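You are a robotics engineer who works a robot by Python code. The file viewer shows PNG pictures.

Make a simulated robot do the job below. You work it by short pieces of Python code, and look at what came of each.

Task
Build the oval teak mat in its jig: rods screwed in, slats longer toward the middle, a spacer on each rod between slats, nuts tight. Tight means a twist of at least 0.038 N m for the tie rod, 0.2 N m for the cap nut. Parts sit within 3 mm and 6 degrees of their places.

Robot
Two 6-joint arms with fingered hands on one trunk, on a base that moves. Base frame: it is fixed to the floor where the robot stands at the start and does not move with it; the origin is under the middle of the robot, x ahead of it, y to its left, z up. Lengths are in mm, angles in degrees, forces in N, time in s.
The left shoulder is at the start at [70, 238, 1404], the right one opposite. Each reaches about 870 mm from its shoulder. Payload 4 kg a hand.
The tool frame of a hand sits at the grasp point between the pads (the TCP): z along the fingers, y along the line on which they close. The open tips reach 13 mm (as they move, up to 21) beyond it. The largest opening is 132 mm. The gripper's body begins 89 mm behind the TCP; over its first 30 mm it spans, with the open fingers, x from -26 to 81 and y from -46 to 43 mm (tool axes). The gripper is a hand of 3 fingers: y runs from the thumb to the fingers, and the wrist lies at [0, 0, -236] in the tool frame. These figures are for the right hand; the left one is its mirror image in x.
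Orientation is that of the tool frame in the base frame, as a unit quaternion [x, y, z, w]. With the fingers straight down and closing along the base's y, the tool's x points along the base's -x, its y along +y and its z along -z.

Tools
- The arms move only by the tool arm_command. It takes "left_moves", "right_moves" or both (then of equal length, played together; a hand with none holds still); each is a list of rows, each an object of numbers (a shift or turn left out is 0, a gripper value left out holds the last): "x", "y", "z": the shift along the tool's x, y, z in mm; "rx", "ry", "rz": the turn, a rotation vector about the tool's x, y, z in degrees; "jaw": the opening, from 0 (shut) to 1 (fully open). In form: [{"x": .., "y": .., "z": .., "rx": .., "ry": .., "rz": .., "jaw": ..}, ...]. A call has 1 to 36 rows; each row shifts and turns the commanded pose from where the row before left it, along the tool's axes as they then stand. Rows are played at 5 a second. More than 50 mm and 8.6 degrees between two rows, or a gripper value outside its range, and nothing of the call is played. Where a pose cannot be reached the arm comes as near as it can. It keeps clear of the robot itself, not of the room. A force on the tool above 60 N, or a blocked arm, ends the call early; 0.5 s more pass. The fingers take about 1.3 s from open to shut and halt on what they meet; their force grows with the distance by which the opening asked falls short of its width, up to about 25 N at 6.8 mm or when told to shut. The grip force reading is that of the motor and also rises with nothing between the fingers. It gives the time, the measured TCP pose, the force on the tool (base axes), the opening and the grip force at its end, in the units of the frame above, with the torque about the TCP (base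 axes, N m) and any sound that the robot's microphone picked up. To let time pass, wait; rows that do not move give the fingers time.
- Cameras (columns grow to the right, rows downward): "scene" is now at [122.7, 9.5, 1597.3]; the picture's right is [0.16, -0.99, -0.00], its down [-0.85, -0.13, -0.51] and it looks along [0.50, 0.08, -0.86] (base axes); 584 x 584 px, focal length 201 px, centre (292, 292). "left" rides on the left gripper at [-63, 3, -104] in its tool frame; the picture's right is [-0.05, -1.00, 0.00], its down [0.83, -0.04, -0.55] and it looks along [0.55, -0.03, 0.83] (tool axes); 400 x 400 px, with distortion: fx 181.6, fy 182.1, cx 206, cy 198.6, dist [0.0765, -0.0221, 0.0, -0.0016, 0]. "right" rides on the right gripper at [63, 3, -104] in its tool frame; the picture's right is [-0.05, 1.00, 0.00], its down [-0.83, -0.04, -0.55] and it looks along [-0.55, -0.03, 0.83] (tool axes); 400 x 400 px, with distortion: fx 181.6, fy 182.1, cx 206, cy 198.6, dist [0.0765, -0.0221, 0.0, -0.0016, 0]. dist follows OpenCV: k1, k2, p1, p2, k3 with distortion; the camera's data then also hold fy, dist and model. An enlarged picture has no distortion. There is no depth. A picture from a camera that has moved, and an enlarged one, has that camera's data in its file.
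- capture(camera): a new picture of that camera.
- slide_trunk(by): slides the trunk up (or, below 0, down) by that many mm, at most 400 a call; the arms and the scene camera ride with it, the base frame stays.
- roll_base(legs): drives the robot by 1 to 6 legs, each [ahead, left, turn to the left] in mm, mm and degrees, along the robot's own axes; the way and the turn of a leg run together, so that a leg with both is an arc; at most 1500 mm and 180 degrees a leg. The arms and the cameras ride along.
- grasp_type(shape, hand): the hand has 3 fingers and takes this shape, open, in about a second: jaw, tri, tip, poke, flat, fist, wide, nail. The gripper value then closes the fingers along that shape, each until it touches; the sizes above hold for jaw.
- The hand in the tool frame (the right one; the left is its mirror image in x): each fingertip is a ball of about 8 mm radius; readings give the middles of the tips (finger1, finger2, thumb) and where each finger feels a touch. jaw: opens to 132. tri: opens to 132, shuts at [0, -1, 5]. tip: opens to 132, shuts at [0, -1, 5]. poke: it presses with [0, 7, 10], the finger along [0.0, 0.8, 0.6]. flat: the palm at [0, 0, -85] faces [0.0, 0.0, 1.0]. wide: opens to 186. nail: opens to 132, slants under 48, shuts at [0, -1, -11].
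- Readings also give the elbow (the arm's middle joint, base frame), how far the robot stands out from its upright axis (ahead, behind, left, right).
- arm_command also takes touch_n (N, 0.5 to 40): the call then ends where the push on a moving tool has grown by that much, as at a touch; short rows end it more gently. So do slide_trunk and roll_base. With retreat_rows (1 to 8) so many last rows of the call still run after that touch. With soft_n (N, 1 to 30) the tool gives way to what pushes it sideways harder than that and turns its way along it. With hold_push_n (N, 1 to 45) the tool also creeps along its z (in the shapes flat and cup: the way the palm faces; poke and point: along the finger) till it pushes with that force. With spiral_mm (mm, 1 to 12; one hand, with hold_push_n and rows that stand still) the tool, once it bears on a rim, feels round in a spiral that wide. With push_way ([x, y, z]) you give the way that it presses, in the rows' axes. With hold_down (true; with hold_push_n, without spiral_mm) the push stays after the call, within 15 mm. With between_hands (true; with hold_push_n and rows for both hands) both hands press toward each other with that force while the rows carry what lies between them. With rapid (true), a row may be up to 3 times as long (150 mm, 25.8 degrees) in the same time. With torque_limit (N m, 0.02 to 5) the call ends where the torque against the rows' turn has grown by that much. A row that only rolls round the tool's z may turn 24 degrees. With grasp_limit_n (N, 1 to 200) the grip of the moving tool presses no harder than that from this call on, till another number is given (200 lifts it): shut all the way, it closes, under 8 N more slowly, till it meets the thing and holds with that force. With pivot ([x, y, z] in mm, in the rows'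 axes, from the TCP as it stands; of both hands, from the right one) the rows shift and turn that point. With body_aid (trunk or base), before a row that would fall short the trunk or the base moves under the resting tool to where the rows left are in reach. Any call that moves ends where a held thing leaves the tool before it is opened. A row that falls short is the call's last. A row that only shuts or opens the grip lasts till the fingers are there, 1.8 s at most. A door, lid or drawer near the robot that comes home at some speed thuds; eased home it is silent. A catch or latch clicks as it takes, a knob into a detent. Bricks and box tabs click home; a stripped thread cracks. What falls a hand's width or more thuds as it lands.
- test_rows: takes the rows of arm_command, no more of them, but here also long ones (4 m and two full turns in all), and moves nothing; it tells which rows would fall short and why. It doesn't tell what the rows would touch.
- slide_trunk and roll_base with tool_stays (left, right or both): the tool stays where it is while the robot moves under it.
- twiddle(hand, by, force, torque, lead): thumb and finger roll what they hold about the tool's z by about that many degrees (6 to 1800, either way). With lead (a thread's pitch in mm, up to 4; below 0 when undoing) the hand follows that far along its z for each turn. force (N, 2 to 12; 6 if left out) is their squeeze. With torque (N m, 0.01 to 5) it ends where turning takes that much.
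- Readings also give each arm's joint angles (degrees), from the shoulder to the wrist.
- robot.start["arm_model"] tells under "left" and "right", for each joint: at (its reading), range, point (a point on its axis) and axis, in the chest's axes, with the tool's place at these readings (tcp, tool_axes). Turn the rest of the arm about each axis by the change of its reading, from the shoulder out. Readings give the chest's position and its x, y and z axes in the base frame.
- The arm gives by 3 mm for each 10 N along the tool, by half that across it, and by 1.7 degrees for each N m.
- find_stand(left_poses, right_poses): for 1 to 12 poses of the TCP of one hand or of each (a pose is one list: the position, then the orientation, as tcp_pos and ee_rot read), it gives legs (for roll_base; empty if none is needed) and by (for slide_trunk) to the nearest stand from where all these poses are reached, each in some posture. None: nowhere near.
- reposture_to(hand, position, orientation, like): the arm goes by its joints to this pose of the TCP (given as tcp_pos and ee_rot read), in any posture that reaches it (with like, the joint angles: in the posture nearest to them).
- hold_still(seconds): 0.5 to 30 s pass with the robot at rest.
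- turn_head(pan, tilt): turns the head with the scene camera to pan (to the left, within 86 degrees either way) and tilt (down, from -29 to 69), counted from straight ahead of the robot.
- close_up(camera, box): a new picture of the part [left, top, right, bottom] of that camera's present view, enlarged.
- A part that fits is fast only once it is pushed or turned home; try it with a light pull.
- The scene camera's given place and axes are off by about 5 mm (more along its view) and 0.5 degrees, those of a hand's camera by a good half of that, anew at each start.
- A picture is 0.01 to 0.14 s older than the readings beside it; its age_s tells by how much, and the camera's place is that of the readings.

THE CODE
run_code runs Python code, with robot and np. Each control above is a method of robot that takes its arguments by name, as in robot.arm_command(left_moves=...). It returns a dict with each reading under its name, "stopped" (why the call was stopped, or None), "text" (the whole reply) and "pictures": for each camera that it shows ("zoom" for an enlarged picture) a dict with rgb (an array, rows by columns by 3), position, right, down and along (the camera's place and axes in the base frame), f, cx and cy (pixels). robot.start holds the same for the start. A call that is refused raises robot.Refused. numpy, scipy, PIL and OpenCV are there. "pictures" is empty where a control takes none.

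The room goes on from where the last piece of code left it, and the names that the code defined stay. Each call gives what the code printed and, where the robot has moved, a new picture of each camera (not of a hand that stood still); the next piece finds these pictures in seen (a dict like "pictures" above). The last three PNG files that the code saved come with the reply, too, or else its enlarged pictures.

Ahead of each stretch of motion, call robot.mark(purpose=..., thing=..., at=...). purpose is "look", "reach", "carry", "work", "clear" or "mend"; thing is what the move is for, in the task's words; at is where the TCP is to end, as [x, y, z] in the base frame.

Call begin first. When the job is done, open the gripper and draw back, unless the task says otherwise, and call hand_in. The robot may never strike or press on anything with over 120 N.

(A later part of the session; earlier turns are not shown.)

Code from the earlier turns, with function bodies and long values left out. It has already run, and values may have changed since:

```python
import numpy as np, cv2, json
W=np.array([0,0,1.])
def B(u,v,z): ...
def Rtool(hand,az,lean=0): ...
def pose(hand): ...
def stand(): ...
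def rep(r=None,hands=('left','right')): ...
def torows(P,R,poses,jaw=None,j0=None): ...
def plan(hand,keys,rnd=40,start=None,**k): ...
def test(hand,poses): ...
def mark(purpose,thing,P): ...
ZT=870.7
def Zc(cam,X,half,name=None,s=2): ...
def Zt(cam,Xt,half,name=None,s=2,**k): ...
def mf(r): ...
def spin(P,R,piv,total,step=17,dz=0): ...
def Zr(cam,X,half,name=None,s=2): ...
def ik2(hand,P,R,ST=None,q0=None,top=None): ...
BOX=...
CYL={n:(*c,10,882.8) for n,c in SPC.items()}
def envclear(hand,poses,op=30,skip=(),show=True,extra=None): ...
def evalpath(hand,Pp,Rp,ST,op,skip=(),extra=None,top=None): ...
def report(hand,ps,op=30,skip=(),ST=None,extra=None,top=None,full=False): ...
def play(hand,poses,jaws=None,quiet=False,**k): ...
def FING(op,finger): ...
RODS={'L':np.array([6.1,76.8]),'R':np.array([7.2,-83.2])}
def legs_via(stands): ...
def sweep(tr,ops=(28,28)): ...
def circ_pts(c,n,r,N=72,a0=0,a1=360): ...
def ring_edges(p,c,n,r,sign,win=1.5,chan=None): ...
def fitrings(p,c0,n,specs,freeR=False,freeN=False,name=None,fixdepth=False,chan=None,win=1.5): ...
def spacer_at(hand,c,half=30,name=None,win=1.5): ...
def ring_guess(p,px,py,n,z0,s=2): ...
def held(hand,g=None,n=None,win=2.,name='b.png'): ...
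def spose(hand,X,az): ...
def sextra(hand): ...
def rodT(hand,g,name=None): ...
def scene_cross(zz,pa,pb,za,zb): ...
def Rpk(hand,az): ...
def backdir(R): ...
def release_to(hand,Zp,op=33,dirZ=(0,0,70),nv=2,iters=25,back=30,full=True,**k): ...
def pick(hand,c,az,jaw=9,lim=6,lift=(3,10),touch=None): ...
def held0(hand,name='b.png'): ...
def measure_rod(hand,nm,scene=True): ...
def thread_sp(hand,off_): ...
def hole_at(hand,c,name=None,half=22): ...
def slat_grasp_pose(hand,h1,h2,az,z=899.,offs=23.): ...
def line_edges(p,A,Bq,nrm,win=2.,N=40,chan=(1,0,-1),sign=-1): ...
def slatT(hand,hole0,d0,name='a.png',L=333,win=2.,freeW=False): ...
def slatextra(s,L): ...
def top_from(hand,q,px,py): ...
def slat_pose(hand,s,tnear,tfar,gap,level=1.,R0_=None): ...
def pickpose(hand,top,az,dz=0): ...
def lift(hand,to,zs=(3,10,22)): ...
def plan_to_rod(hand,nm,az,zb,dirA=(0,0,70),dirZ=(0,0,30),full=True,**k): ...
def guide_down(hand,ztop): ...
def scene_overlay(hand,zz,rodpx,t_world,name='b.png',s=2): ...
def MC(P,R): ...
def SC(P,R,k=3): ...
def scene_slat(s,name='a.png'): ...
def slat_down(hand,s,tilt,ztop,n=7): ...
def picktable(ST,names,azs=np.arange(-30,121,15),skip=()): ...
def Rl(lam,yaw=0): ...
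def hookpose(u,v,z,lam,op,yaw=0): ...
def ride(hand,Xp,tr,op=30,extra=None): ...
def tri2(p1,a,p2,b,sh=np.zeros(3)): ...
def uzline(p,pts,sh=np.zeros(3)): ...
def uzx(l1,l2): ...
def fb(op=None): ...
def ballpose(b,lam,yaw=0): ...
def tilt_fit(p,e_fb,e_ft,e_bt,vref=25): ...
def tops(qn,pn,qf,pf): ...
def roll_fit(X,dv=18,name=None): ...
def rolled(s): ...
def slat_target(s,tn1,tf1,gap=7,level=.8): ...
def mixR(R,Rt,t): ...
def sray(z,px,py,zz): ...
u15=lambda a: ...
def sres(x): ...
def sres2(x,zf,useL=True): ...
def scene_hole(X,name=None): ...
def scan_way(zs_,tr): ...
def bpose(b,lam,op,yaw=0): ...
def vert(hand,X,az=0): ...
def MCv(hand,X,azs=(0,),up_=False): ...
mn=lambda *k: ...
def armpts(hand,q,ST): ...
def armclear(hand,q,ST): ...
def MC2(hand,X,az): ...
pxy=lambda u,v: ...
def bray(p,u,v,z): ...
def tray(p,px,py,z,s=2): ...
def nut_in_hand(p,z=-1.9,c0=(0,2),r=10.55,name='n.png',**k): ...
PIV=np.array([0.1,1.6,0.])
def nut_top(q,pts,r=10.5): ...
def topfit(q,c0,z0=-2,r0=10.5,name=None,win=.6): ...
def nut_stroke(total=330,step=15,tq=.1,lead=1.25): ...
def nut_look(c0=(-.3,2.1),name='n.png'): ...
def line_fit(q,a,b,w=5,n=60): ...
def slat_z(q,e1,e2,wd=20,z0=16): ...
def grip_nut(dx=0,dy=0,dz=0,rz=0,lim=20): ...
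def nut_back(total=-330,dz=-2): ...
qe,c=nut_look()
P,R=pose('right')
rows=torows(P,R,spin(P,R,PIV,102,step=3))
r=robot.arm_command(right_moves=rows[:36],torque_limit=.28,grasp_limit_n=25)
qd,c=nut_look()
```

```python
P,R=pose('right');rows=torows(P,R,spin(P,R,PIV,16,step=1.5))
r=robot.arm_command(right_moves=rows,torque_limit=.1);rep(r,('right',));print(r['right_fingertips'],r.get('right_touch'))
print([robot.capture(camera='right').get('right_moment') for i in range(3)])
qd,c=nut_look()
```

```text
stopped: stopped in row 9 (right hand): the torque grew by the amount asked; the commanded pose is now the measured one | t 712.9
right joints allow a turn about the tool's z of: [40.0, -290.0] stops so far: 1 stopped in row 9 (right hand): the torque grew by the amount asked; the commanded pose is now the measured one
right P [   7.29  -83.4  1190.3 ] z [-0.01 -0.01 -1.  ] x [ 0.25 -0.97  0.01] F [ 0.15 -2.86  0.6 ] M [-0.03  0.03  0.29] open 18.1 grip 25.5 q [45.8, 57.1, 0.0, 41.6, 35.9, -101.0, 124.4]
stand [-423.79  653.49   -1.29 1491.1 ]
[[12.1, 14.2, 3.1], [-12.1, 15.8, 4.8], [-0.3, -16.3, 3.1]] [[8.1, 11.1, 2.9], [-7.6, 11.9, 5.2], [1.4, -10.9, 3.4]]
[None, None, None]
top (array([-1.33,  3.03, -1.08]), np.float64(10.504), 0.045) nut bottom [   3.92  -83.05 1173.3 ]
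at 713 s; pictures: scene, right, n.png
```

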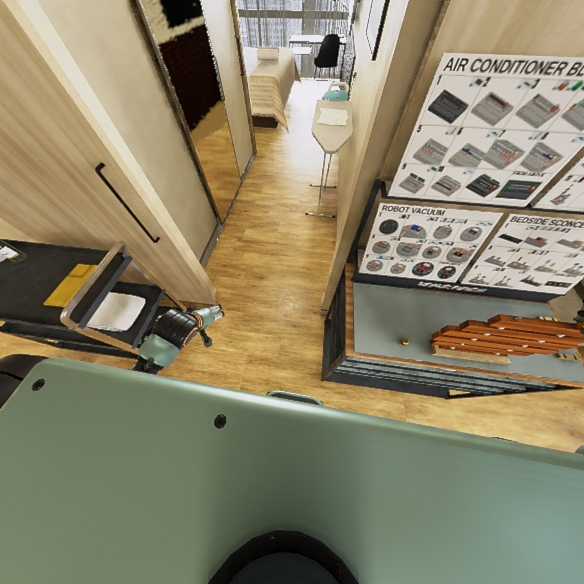

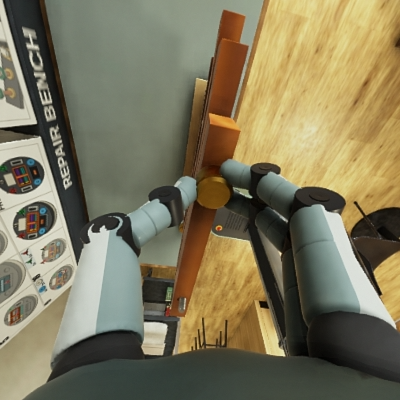

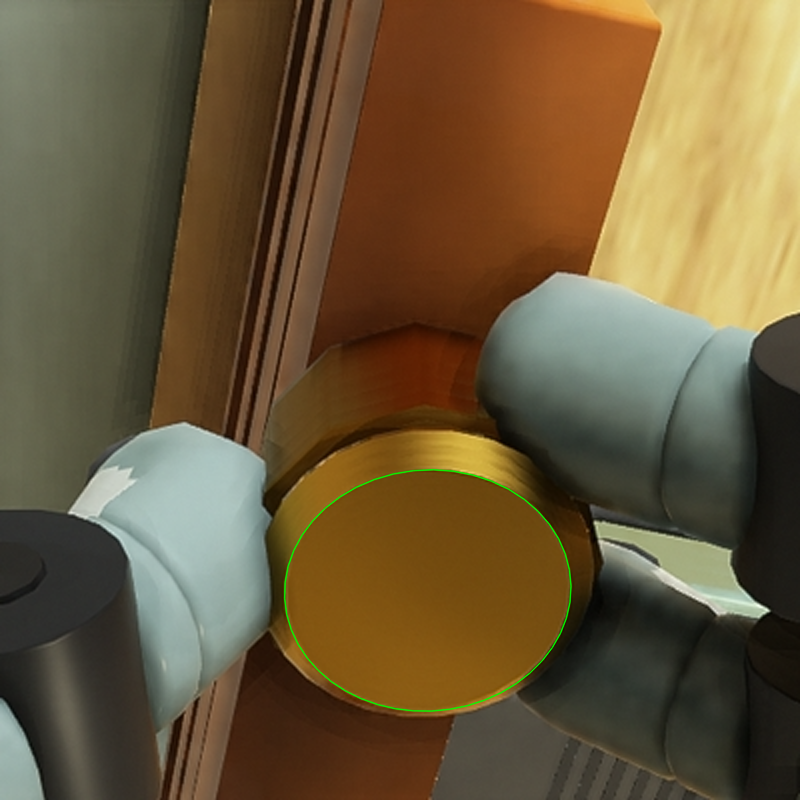

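```python
zn=Zc('scene',B(8,242,880),12,'s.png',1)
S0=stand()
print({k:v for k,v in BOX.items()})
for SL in ([-435,800,0,S0[3]],[-435,815,0,S0[3]],[-420,810,-2,S0[3]],[-440,790,2,S0[3]]):
    print(SL)
    for X,az in (((*RODS['L'],1190),30),((*RODS['L'],1220),30),((8,242,887),-90),((8,242,887),-120),((8,242,960),-100),((8,260,1100),-100),((8,242,1230),-100),((-30,280,1100),-100),((0,200,1230),-100)):
        q,m,cl=ik2('right',np.array(X,float),Rtool('right',az),SL,q0=[40,55,0,45,35,-100,0]);print('  ',X,az,q.round(),round(m,1),round(cl),armclear('right',q[None],np.array(SL)).round())
```

```text
{'jig': (6, 0, 0, 138, 30, 870.7, 899), 'base': (7.4, -3, 0.8, 120, 10, 870.7, 914.8), 'rest1': (40, -392, 0, 40, 14, 870.7, 892), 'rest2': (190, -392, 0, 40, 14, 870.7, 892), 'strip': (303.5, 0, 0, 480, 14.5, 870.7, 935), 'E1': (6.7, -3.3, 0.4, 166.5, 10, 926.8, 966.8), 'A1': (6.5, -3, 0.4, 192, 10, 977, 1018), 'D1': (7.5, -3, 0.4, 191, 10, 1029, 1069), 'B1': (8, -3, 0.4, 166.5, 10, 1081, 1121), 'C1': (6.5, -3, 0.4, 120, 10, 1133, 1173.3)}
[-435, 800, 0, np.float64(1491.1)]
   (6.9, 76.7, 1190) 30 [  45.   58.    0.   42.   38. -101. -160.] 11.2 130 [188.]
   (6.9, 76.7, 1220) 30 [  47.   58.    0.   43.   37. -104. -160.] 10.7 130 [218.]
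   (8, 242, 887) -90 [ 20.  34.   0.  42.  34. -70. -26.] 12.2 29 [28.]
   (8, 242, 887) -120 [ 20.  34.   0.  42.  34. -70.   4.] 12.2 29 [28.]
   (8, 242, 960) -100 [ 13.  41.   0.  63.  40. -82.  -8.] 19.6 33 [60.]
   (8, 260, 1100) -100 [  9.  55.   0.  86.  54. -97.   7.] 12.6 130 [168.]
   (8, 242, 1230) -100 [  18.   66.    0.   90.   66. -108.   10.] 6.6 130 [267.]
   (-30, 280, 1100) -100 [ -5.  66.   0.  97.  65. -88.  17.] 7.1 130 [184.]
   (0, 200, 1230) -100 [  18.   70.    0.   83.   68. -105.    3.] 5.2 130 [254.]
[-435, 815, 0, np.float64(1491.1)]
   (6.9, 76.7, 1190) 30 [  52.   56.    0.   32.   31.  -98. -165.] 6.3 130 [188.]
   (6.9, 76.7, 1220) 30 [  55.   57.    0.   35.   30. -102. -165.] 7.1 130 [218.]
   (8, 242, 887) -90 [ 24.  35.   0.  37.  34. -68. -29.] 8.8 30 [28.]
   (8, 242, 887) -120 [ 24.  35.   0.  37.  34. -68.   1.] 8.8 30 [28.]
   (8, 242, 960) -100 [ 15.  41.   0.  59.  40. -81. -10.] 19.3 35 [60.]
   (8, 260, 1100) -100 [ 10.  56.   0.  84.  55. -96.   5.] 12.2 130 [168.]
   (8, 242, 1230) -100 [  19.   66.    0.   87.   65. -108.    7.] 6.8 130 [269.]
   (-30, 280, 1100) -100 [ -5.  67.   0.  95.  67. -87.  14.] 6.5 130 [184.]
   (0, 200, 1230) -100 [  19.   69.    0.   80.   66. -106.    0.] 5.5 130 [254.]
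[-420, 810, -2, np.float64(1491.1)]
   (6.9, 76.7, 1190) 30 [  47.   56.    0.   40.   35. -101. -162.] 10.0 108 [188.]
   (6.9, 76.7, 1220) 30 [  50.   57.    0.   42.   34. -104. -162.] 10.1 108 [218.]
   (8, 242, 887) -90 [ 21.  33.   0.  42.  33. -70. -28.] 12.2 29 [28.]
   (8, 242, 887) -120 [ 21.  33.   0.  42.  33. -70.   2.] 12.2 29 [28.]
   (8, 242, 960) -100 [ 14.  40.   0.  63.  39. -82.  -9.] 20.0 34 [60.]
   (8, 260, 1100) -100 [ 10.  53.   0.  86.  53. -98.   5.] 13.3 108 [168.]
   (8, 242, 1230) -100 [  20.   64.    0.   90.   64. -110.    8.] 5.0 108 [267.]
   (-30, 280, 1100) -100 [ -3.  64.   0.  97.  64. -90.  15.] 7.9 108 [184.]
   (0, 200, 1230) -100 [  20.   67.    0.   83.   65. -107.    1.] 6.5 108 [254.]
[-440, 790, 2, np.float64(1491.1)]
   (6.9, 76.7, 1190) 30 [  37.   62.    0.   47.   45. -100. -156.] 9.2 128 [189.]
   (6.9, 76.7, 1220) 30 [  40.   63.    0.   48.   44. -104. -156.] 8.7 128 [219.]
   (8, 242, 887) -90 [ 17.  36.   0.  46.  36. -70. -23.] 14.4 28 [28.]
   (8, 242, 887) -120 [ 17.  36.   0.  46.  36. -70.   7.] 14.4 28 [28.]
   (8, 242, 960) -100 [ 10.  43.   0.  65.  43. -81.  -5.] 18.6 32 [60.]
   (8, 260, 1100) -100 [  5.  59.   0.  88.  59. -94.  10.] 10.5 128 [168.]
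   (8, 242, 1230) -100 [  11.   74.    0.   92.   74. -102.   14.] 3.2 128 [270.]
   (-30, 280, 1100) -100 [-11.  73.   0.  99.  71. -81.  21.] 3.5 128 [184.]
   (0, 200, 1230) -100 [  8.  79.   0.  85.  78. -97.   8.] 0.6 128 [254.]
at 713 s; pictures: s.png
```

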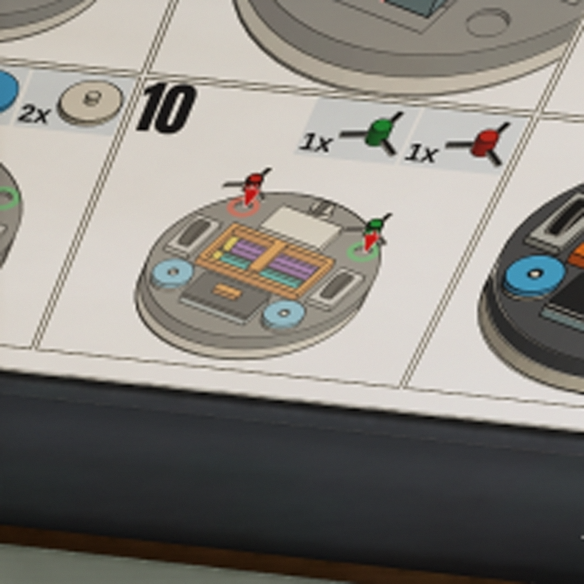

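```python
zn=Zc('scene',(8,242,880),10,'s.png',1)
SL=np.array([-435,800,0,S0[3]])
for az in (-75,-90,-105,-120):
    Rg=Rtool('right',az);Pg=np.array([8,242,887.])-Rg[:,1]*1.5
    envclear('right',[(Pg+W*z,Rg) for z in (0,20,45,80,120)],op=42,skip=('n2',))
```

```text
clear [('A1', (14.6, 9, 2)), ('D1', (15.6, 9, 3)), ('B1', (34.1, 8, 0)), ('E1', (44.3, 9, 0))]
  clear [('A1', (14.0, 9, 2)), ('D1', (15.0, 10, 1)), ('B1', (34.5, 8, 0)), ('E1', (43.8, 9, 0))]
  clear [('A1', (15.5, 9, 2)), ('D1', (16.5, 9, 3)), ('B1', (34.9, 8, 0)), ('E1', (45.2, 9, 0))]
  clear [('A1', (16.6, 3, 1)), ('D1', (17.4, 3, 3)), ('B1', (35.3, 8, 0)), ('E1', (41.8, 27, 1))]
at 713 s; pictures: s.png
```

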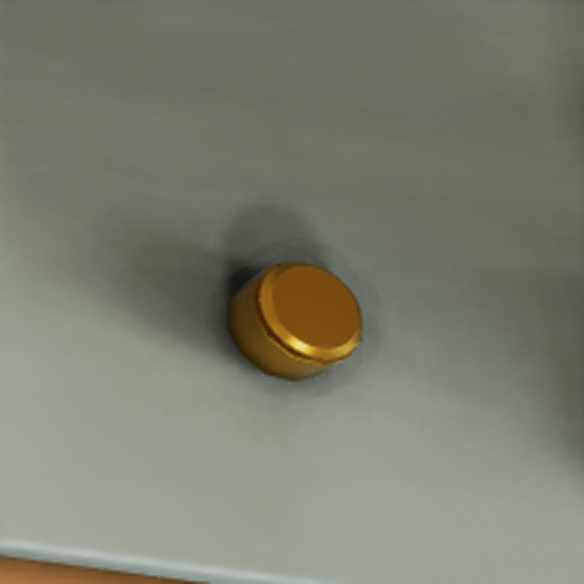

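```python
n2s=sray(zn,316,307,ZT+18);print('n2 by scene',n2s)
CYL['nR']=(5,-83,14,1192)
P,R=pose('right')
Xi=(np.array([8,25,1232.]),Rtool('right',-110))
keys=[(P+W*24,R),(P+np.array([0,25,42]),mixR(R,Xi[1],.22)),Xi]
ps=plan('right',keys,rnd=15)
report('right',ps,op=40,full=True);test('right',ps)
L,tr=legs_via([SL[:3]]);print(L);ride('right',Xi,tr,40);sweep(tr)
```

```text
n2 by scene [ 13.43 237.28 888.7 ]
[[   7  -83 1211   50   57   40   33 -102  123   11  114   12]
 [   7  -77 1219   48   57   43   35 -104  117   11  114   16]
 [   7  -72 1223   46   58   46   37 -105  112   10  114   19]
 [   7  -66 1227   45   59   49   39 -106  106    9  114   22]
 [   7  -61 1231   43   59   51   40 -107  101    8  114   26]
 [   7  -55 1232   42   60   54   42 -108   95    7  114   28]
 [   7  -50 1232   40   60   56   44 -108   89    7  114   28]
 [   7  -45 1232   38   61   57   45 -108   84    7  114   28]
 [   7  -39 1232   37   61   59   47 -108   78    7  114   28]
 [   8  -34 1232   36   61   61   48 -109   72    6  114   28]
 [   8  -29 1232   34   62   63   50 -109   66    6  114   31]
 [   8  -23 1232   33   62   64   51 -109   60    6  114   32]
 [   8  -18 1232   32   63   66   52 -109   55    6  114   33]
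 [   8  -13 1232   31   63   67   53 -109   49    6  114   36]
 [   8   -7 1232   30   63   69   55 -109   43    6  114   39]
 [   8   -2 1232   29   63   70   56 -109   37    6  114   44]
 [   8    3 1232   28   64   71   57 -109   31    6  114   46]
 [   8    9 1232   27   64   73   57 -109   25    6  114   46]
 [   8   14 1232   27   64   74   58 -109   19    6  114   46]
 [   8   19 1232   26   64   75   59 -109   13    6  114   47]
 [   8   23 1232   25   65   76   60 -109    8    6  114   47]
 [   8   25 1232   25   65   77   60 -109    6    6  114   47]]
22 rows; margin 6.2 (row 21), arm 114, hand 12 (row 0), jump 6 end q [  25.   65.    0.   77.   60. -109.    6.]
every row is in reach
right fingertips at the last pose, as now bent (base frame): [[464.0, 20.0, 1228.0], [467.0, -4.0, 1227.0], [435.0, 7.0, 1229.0]]
[[-12.852929300619056, 146.38138834799295, 1.2890650219115833]]
[[   9   45 1232    6  116   40]
 [   9   64 1232    6  118   36]
 [   9   84 1232    6  120   38]
 [  10  103 1232    6  122   37]
 [  10  123 1232    6  124   42]
 [  10  142 1232    6  126   49]
 [  11  162 1232    6  128   53]
 [  11  181 1232    6  130   64]]
left [[-53.0, 1016.0], [-57.0, 1055.0], [-62.0, 1094.0], [-67.0, 1133.0]]
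  clear [('wall', (332.3, 11, 0)), ('strip', (587.7, 23, 0)), ('n2', (707.6, 26, 0)), ('D1', (747.5, 26, 0))]
right [[9.0, -44.0], [10.0, -5.0], [12.0, 34.0], [13.0, 73.0]]
  clear [('nR', (-7.0, 11, 0)), ('rodR', (4.1, 11, 0)), ('C1', (4.4, 11, 7)), ('rodL', (6.6, 20, 7))]
base u range -675.0 -181.0 min u beside -675.0
at 713 s; pictures: scene
```

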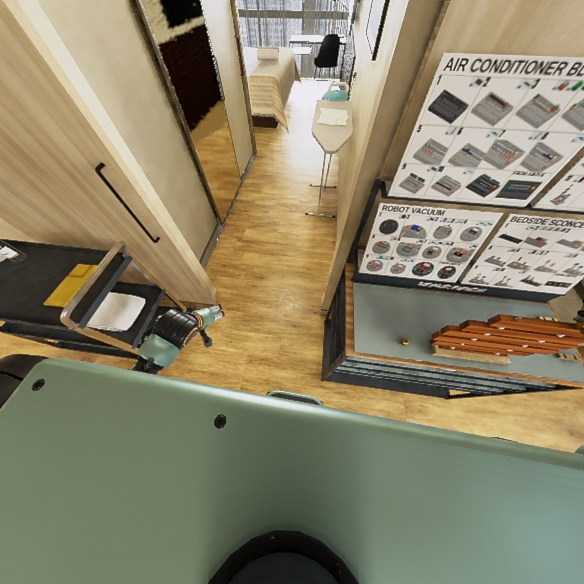

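```python
ps_=robot.capture(camera='scene')['pictures']['scene']
print('wardrobe corner',sray(ps_,217,303,0),'wardrobe far',sray(ps_,255,150,0),'trolley feet',sray(ps_,185,308,0),sray(ps_,150,355,0),'trolley top',sray(ps_,122,243,850),sray(ps_,62,318,850))
mark('clear','cap nut',Xi[0])
rows=[{'jaw':40/132}]+torows(P,R,ps)
r=robot.arm_command(right_moves=rows);rep(r,('right',))
```

```text
wardrobe corner [ 473.2  1480.26    0.  ] wardrobe far [3341.68 1777.79    0.  ] trolley feet [ 383.03 1758.88    0.  ] [ -64.84 1871.8     0.  ] trolley top [ 379.98 1720.63  850.  ] [ -82.68 1731.54  850.  ]
stopped: None | t 718.8
right joints allow a turn about the tool's z of: [160.0, -180.0] stops so far: 1
right P [   9.59   25.46 1233.3 ] z [-0. -0. -1.] x [ 0.35  0.94 -0.  ] F [ 0.82 -0.11 -0.1 ] M [-0.01 -0.01  0.01] open 40.4 grip 0.1 q [24.1, 65.5, 0.0, 78.1, 61.0, -108.7, 7.5]
stand [-423.76  653.58   -1.29 1491.2 ]
at 719 s; pictures: scene, right
```

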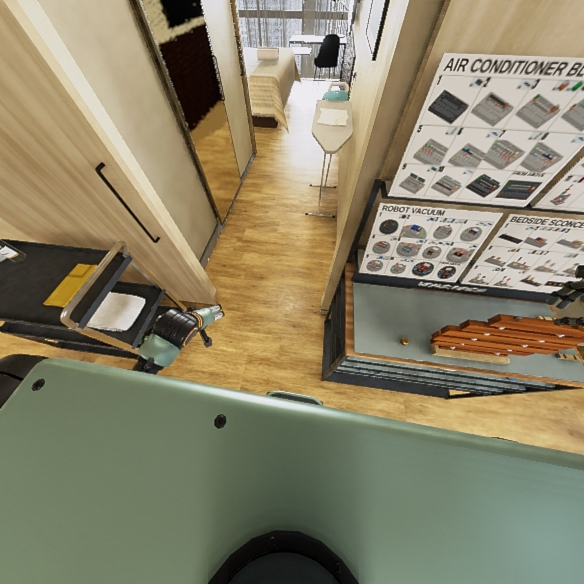

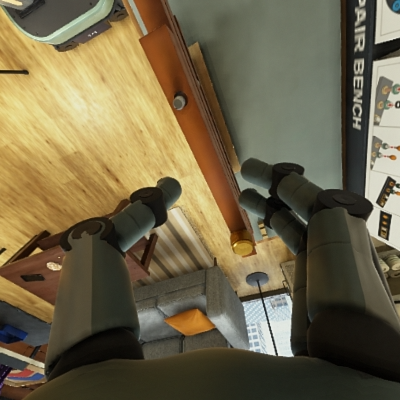

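```python
pR=Zr('right',(6,-83,1180),20,'a.png')
pL=Zr('right',(*RODS['L'],1182),22,'n.png')
```

```text
at 719 s; pictures: a.png, n.png
```

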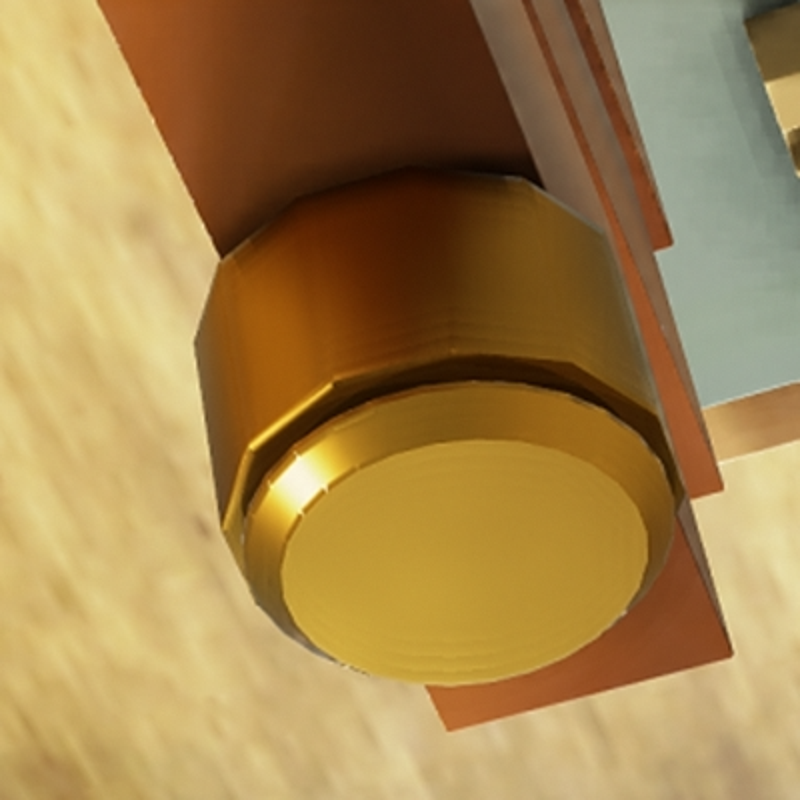

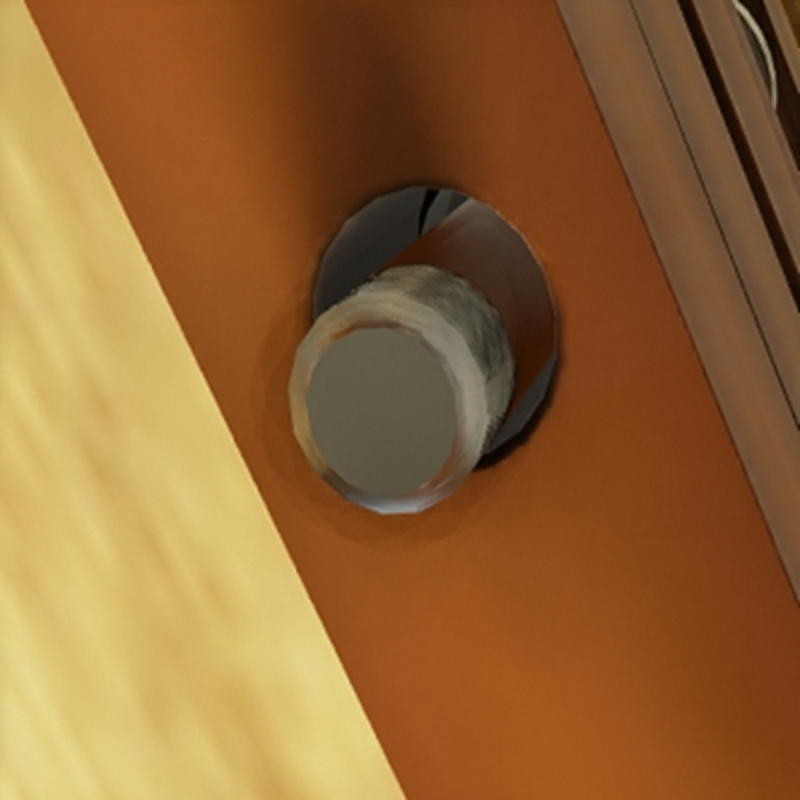

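```python
print('L rod',sray(pL,(382+.5)/2-.5,(410+.5)/2-.5,1188),'R nut',sray(pR,(464+.5)/2-.5,(562+.5)/2-.5,1191))
mark('reach','cap nut',(10,240,887))
L,tr=legs_via([SL[:3]])
r=robot.roll_base(legs=L);rep(r)
pn=Zr('right',(10,240,885),20,'n.png')
```

```text
L rod [   7.24   76.98 1188.  ] R nut [   6.87  -85.61 1191.  ]
stopped: None | t 720.4
stops so far: 1
left P [ -67.46 1126.48 1050.2 ] z [ 0.51  0.17 -0.84] x [0.69 0.5  0.52] F [ 0.37 -0.15  0.4 ] M [ 0.01 -0.04  0.06] open 32.2 grip 0.0 q [-32.9, 27.5, 0.0, 134.1, 3.1, -71.6, -35.6]
right P [  13.25  176.18 1228.2 ] z [-0.  0. -1.] x [0.33 0.94 0.  ] F [ 0.07  0.19 -0.4 ] M [ 0.01 -0.   -0.01] open 40.4 grip 0.0 q [24.3, 65.3, 0.0, 77.9, 60.8, -108.8, 7.5]
stand [-434.76  798.29   -0.19 1490.7 ]
at 720 s; pictures: scene, right, left, n.png
```

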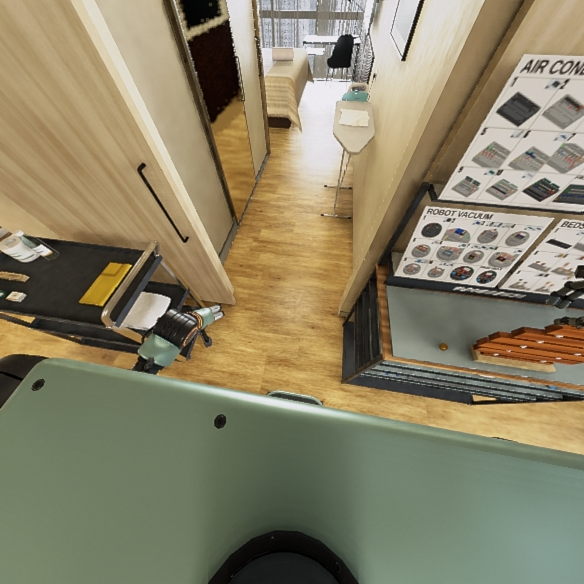

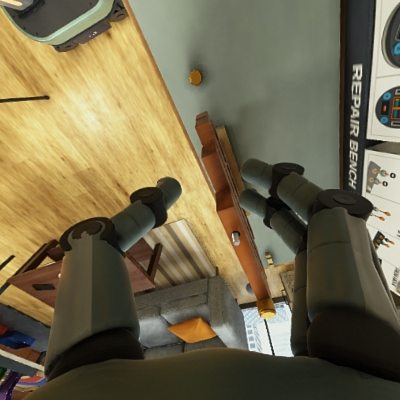

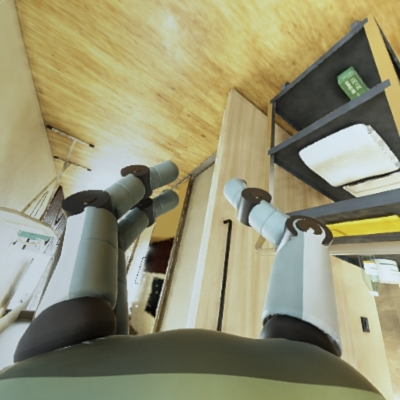

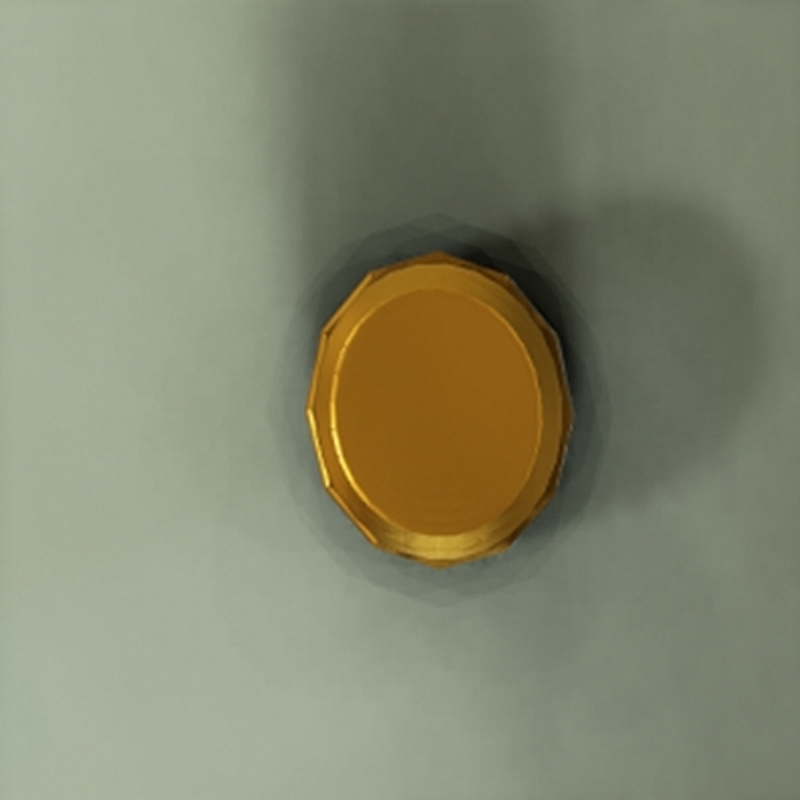

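```python
S2=lambda p,x,y,z:sray(p,(x+.5)/2-.5,(y+.5)/2-.5,z)
c2=S2(pn,438,412,ZT+18);print(c2)
for a in [(306,411),(574,413),(440,252),(441,569)]:
    d=S2(pn,*a,ZT+15)-c2;print(np.hypot(*d[:2]).round(1),np.degrees(np.arctan2(d[1],d[0])).round(1))
pe=Zr('right',(7,180,1069),36,'n.png')
```

```text
[ 12.6  238.04 888.7 ]
13.4 157.9
13.6 -22.5
13.2 66.1
13.6 -113.0
at 720 s; pictures: n.png
```

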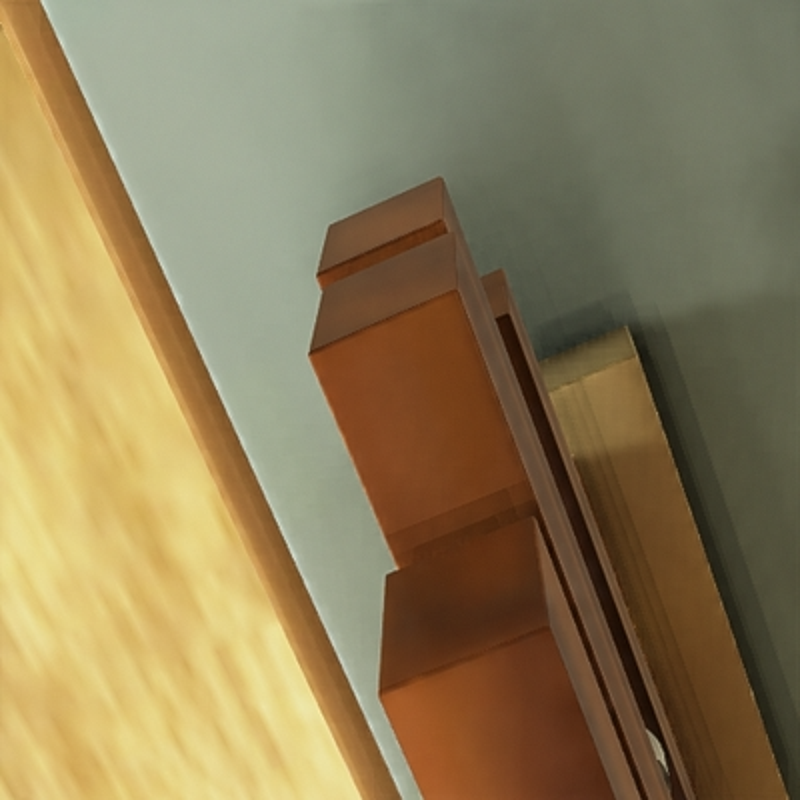

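```python
print('D top',S2(pe,308,354,1069),S2(pe,458,290,1069),'A top',S2(pe,316,275,1018),S2(pe,443,219,1018),'B top',S2(pe,379,693,1121),S2(pe,550,626,1121))
CYL['n2']=(12.6,238,13.5,889)
for az in (-68,-98,-128,-158,-38):
    Rg=Rtool('right',az);Pg=np.array([12.6,238,887.])-Rg[:,1]*1.8
    print(az);envclear('right',[(Pg+W*z,Rg) for z in (0,20,45,80,120)],op=40,skip=('n2',));envclear('right',[(Pg+W*z,Rg) for z in (0,)],op=40,skip=('n2',))
```

```text
D top [  -1.59  188.39 1069.  ] [  18.27  188.39 1069.  ] A top [  -3.33  188.64 1018.  ] [  16.43  188.73 1018.  ] B top [  -1.31  162.91 1121.  ] [  18.43  163.03 1121.  ]
-68
  clear [('A1', (12.6, 9, 0)), ('D1', (13.3, 9, 3)), ('B1', (29.8, 8, 0)), ('E1', (41.9, 9, 0))]
  clear [('A1', (12.6, 9, 0)), ('D1', (15.6, 7, 0)), ('B1', (29.8, 8, 0)), ('E1', (41.9, 9, 0))]
-98
  clear [('A1', (10.5, 9, 0)), ('D1', (11.5, 10, 1)), ('B1', (30.8, 8, 0)), ('E1', (40.6, 9, 0))]
  clear [('A1', (10.5, 9, 0)), ('D1', (16.4, 7, 0)), ('B1', (30.8, 8, 0)), ('E1', (40.6, 9, 0))]
-128
  clear [('A1', (11.5, 3, 0)), ('D1', (12.2, 3, 2)), ('B1', (31.6, 8, 0)), ('E1', (34.6, 27, 1))]
  clear [('A1', (11.5, 3, 0)), ('D1', (17.2, 7, 0)), ('B1', (31.6, 8, 0)), ('E1', (34.6, 27, 0))]
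-158
  clear [('D1', (-6.7, 25, 4)), ('A1', (-6.4, 27, 2)), ('E1', (13.9, 26, 0)), ('B1', (21.9, 27, 4))]
  clear [('A1', (4.3, 3, 0)), ('E1', (13.9, 26, 0)), ('D1', (17.7, 7, 0)), ('B1', (32.2, 8, 0))]
-38
  clear [('A1', (3.9, 4, 1)), ('D1', (4.9, 4, 3)), ('E1', (25.3, 35, 0)), ('B1', (29.1, 8, 0))]
  clear [('A1', (3.9, 4, 0)), ('D1', (14.9, 7, 0)), ('E1', (25.3, 35, 0)), ('B1', (29.1, 8, 0))]
at 720 s; pictures: none, as the robot has not moved
```

```python
P,R=pose('right')
Rg=Rtool('right',-68);Pg=np.array([12.6,238,887.])-Rg[:,1]*1.8
keys=[(np.array([14,262,1175.]),mixR(R,Rg,.3)),(np.array([10,275,1060.]),mixR(R,Rg,.8)),(np.array([8,268,985.]),Rg),(Pg+Rg[:,0]*14+W*42,Rg)]
ps=plan('right',keys,rnd=55)
report('right',ps,op=42,skip=('n2',),full=True);envclear('right',ps,op=42,skip=('n2',));test('right',ps)
ST=stand();q,m,cl,d=evalpath('right',np.array([p for p,_ in ps]),np.array([r_ for _,r_ in ps]),ST,42,('n2',));print(armclear('right',q,ST).round())
```

```text
[[  13  193 1218   24   63   79   59 -108    6    7  129   64]
 [  14  227 1196   19   62   85   61 -106    7    9  129   79]
 [  13  254 1167   15   59   89   59 -104    5   10  129   81]
 [  12  267 1130   12   55   89   55 -101   -2   12  129   83]
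 [  11  272 1090   10   52   87   51  -98  -11   14  129   73]
 [  10  273 1050    9   48   83   47  -94  -20   16  103   69]
 [   9  270 1010    9   44   78   43  -90  -28   18   76   59]
 [   7  263  971   10   40   70   40  -85  -35   20   53   38]
 [   6  255  942   12   38   63   38  -81  -39   21   40   30]
 [   6  250  929   14   37   59   37  -78  -41   21   36   25]]
10 rows; margin 6.8 (row 0), arm 36, hand 25 (row 9), jump 9 end q [ 14.  37.   0.  59.  37. -78. -41.]
  clear [('D1', (25.4, 9, 9)), ('A1', (26.2, 9, 9)), ('B1', (49.5, 7, 9)), ('C1', (64.0, 20, 0))]
every row is in reach
right fingertips at the last pose, as now bent (base frame): [[375.0, 245.0, 927.0], [391.0, 228.0, 927.0], [342.0, 197.0, 928.0]]
[240. 233. 219. 196. 169. 144. 116.  83.  59.  49.]
at 720 s; pictures: scene
```

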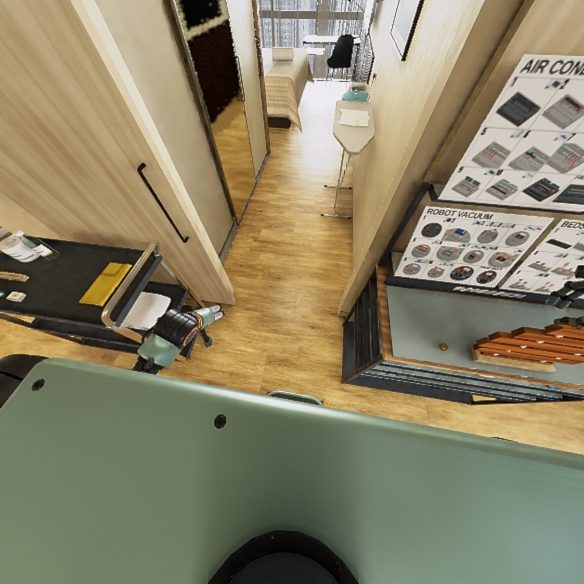

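```python
ps=plan('right',keys,rnd=55,v=36)
mark('reach','cap nut',Pg)
r=play('right',ps)
qn=Zt('right',pose('right')[1].T@(np.array([12.6,238,884])-pose('right')[0]),40,'n.png')
```

```text
stopped: None | t 723.7
right joints allow a turn about the tool's z of: [210.0, -130.0] stops so far: 1
right P [  3.59 253.63 930.4 ] z [ 0.   -0.01 -1.  ] x [-0.37  0.93 -0.01] F [ 0.04  0.09 -0.5 ] M [0.03 0.02 0.  ] open 40.4 grip 0.1 q [11.4, 38.2, 0.0, 62.0, 37.8, -79.0, -39.1]
stand [-433.55  799.42    0.01 1491.6 ]
at 724 s; pictures: scene, right, left, n.png
```

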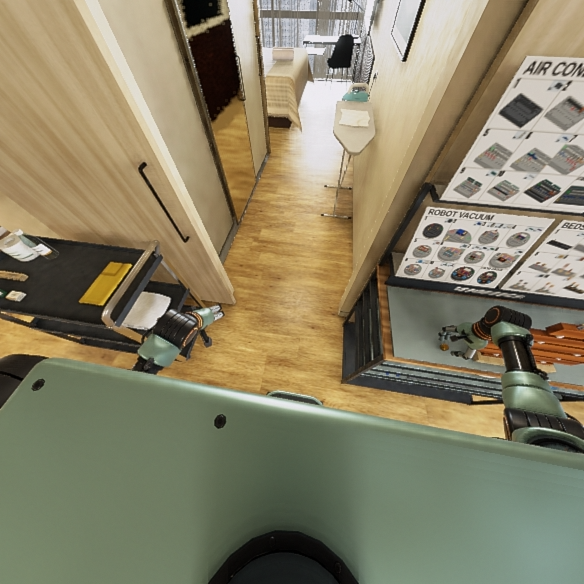

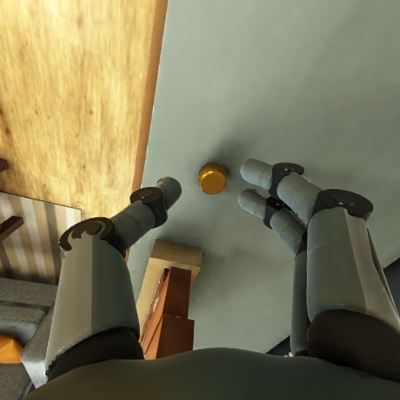

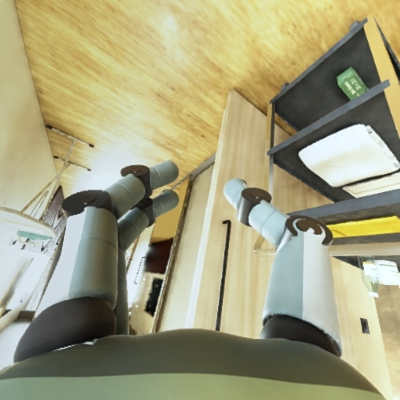

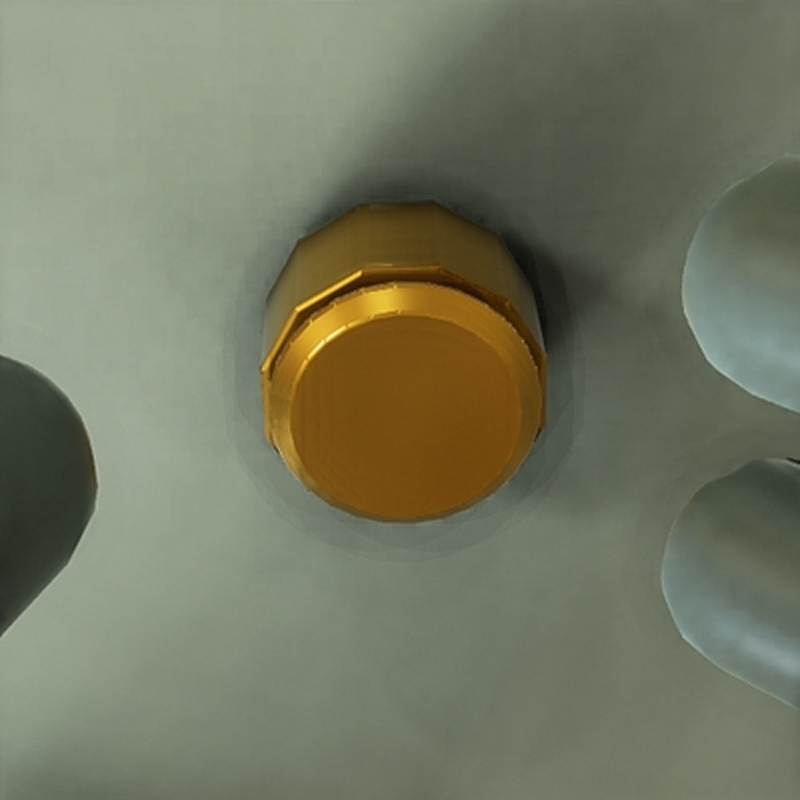

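```python
P,R=pose('right');z0=P[2]-888.7
c=nut_top(qn,[(291,415),(521,419),(406,316),(406,519)]);print(c)
c0=tray(qn,406,417,z0);f=topfit(qn,c0[:2],z0=z0,r0=10.6,name='n.png');print(c0,f,P+R@f[0],P+R@c0)
bv=np.array([tray(qn,*a,z0+18) for a in [(299,240),(358,203),(436,201),(503,237)]]);print(bv.round(2),np.degrees(np.arctan2(*(bv[2]-bv[1])[[0,1]])))
```

```text
(array([-17.55,   2.89,  43.  ]), array([ 7.61,  2.29, -2.  ]), np.float64(7.25152903121169))
[-16.41   2.87  41.7 ] (array([-16.42,   2.83,  40.64]), np.float64(10.678), 0.079) [ 12.45 239.22 889.87] [ 12.49 239.24 888.81]
[[-6.68 -6.58 59.7 ]
 [-3.19 -0.79 59.7 ]
 [-3.33  6.57 59.7 ]
 [-7.27 12.88 59.7 ]] -1.0954793271281036
at 724 s; pictures: n.png
```

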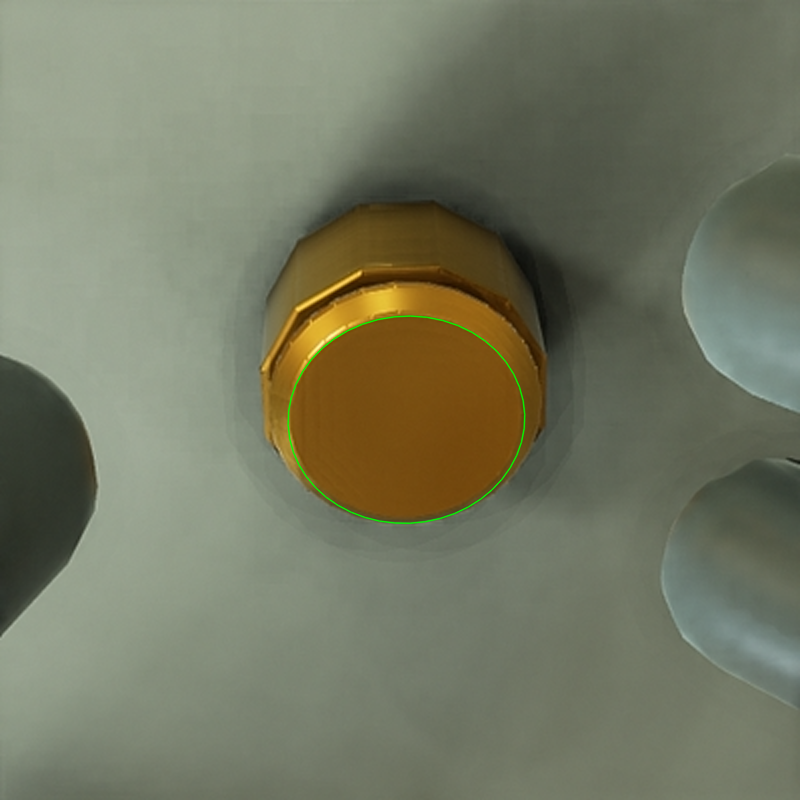

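```python
Rg=Rtool('right',-69);Pg=np.array([12.5,239.2,886.9])-Rg@np.array([.1,2.1,0])
ps=plan('right',[(Pg+W*16+Rg[:,0]*1.5,Rg),(Pg,Rg)],rnd=12,v=12)
envclear('right',ps,op=40,skip=('n2',))
r=play('right',ps,touch_n=4)
qd,c=nut_look()
```

```text
clear [('A1', (13.2, 9, 5)), ('D1', (15.6, 10, 3)), ('B1', (30.9, 8, 5)), ('E1', (42.5, 9, 5))]
stopped: None | t 726.1
right joints allow a turn about the tool's z of: [220.0, -120.0] stops so far: 1
right P [ 11.05 237.21 887.6 ] z [-0. -0. -1.] x [-0.36  0.93 -0.  ] F [ 0.43  0.26 -0.6 ] M [0.02 0.   0.  ] open 40.4 grip 0.1 q [20.3, 34.3, 0.0, 43.1, 33.9, -70.7, -46.9]
stand [-433.55  799.42    0.01 1491.6 ]
top (array([-0.98,  2.02,  0.81]), np.float64(10.312), 0.036) nut bottom [ 13.23 236.96 868.68]
at 726 s; pictures: scene, right, n.png
```

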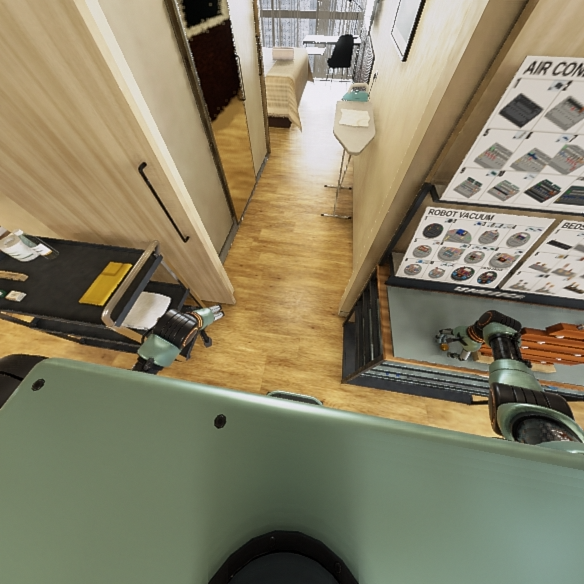

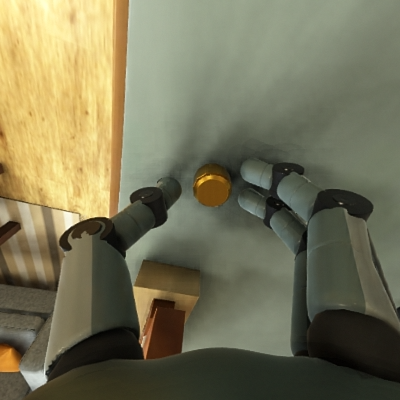

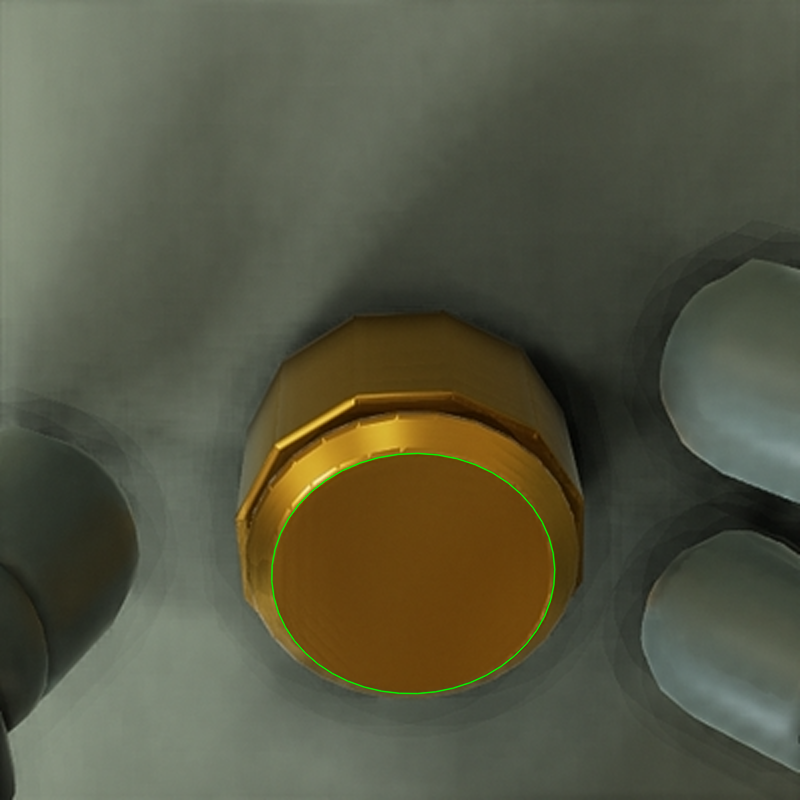

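```python
grip_nut(-.3,0,1.7,-2,lim=21)
qd,c=nut_look()
```

```text
11.6 [[7.4, 9.9, 4.8], None, [-1.4, -12.8, 4.4]] [[12.3, 15.0, 5.5], [-12.5, 16.8, 5.0], [-0.4, -22.1, 4.1]]
15.5 [[8.1, 9.4, 3.8], [-7.1, 11.3, 4.0], [-1.1, -11.5, 3.1]] [[11.8, 15.4, 4.3], [-12.1, 14.1, 3.9], [-0.1, -18.0, 3.0]]
P [ 12.24 236.95 886.1 ] F [ 0.76 -0.52 -0.2 ]
top (array([ 0.17,  1.28, -2.02]), np.float64(10.602), 0.037) nut bottom [ 13.33 237.59 870.02]
at 728 s; pictures: scene, right, n.png
```

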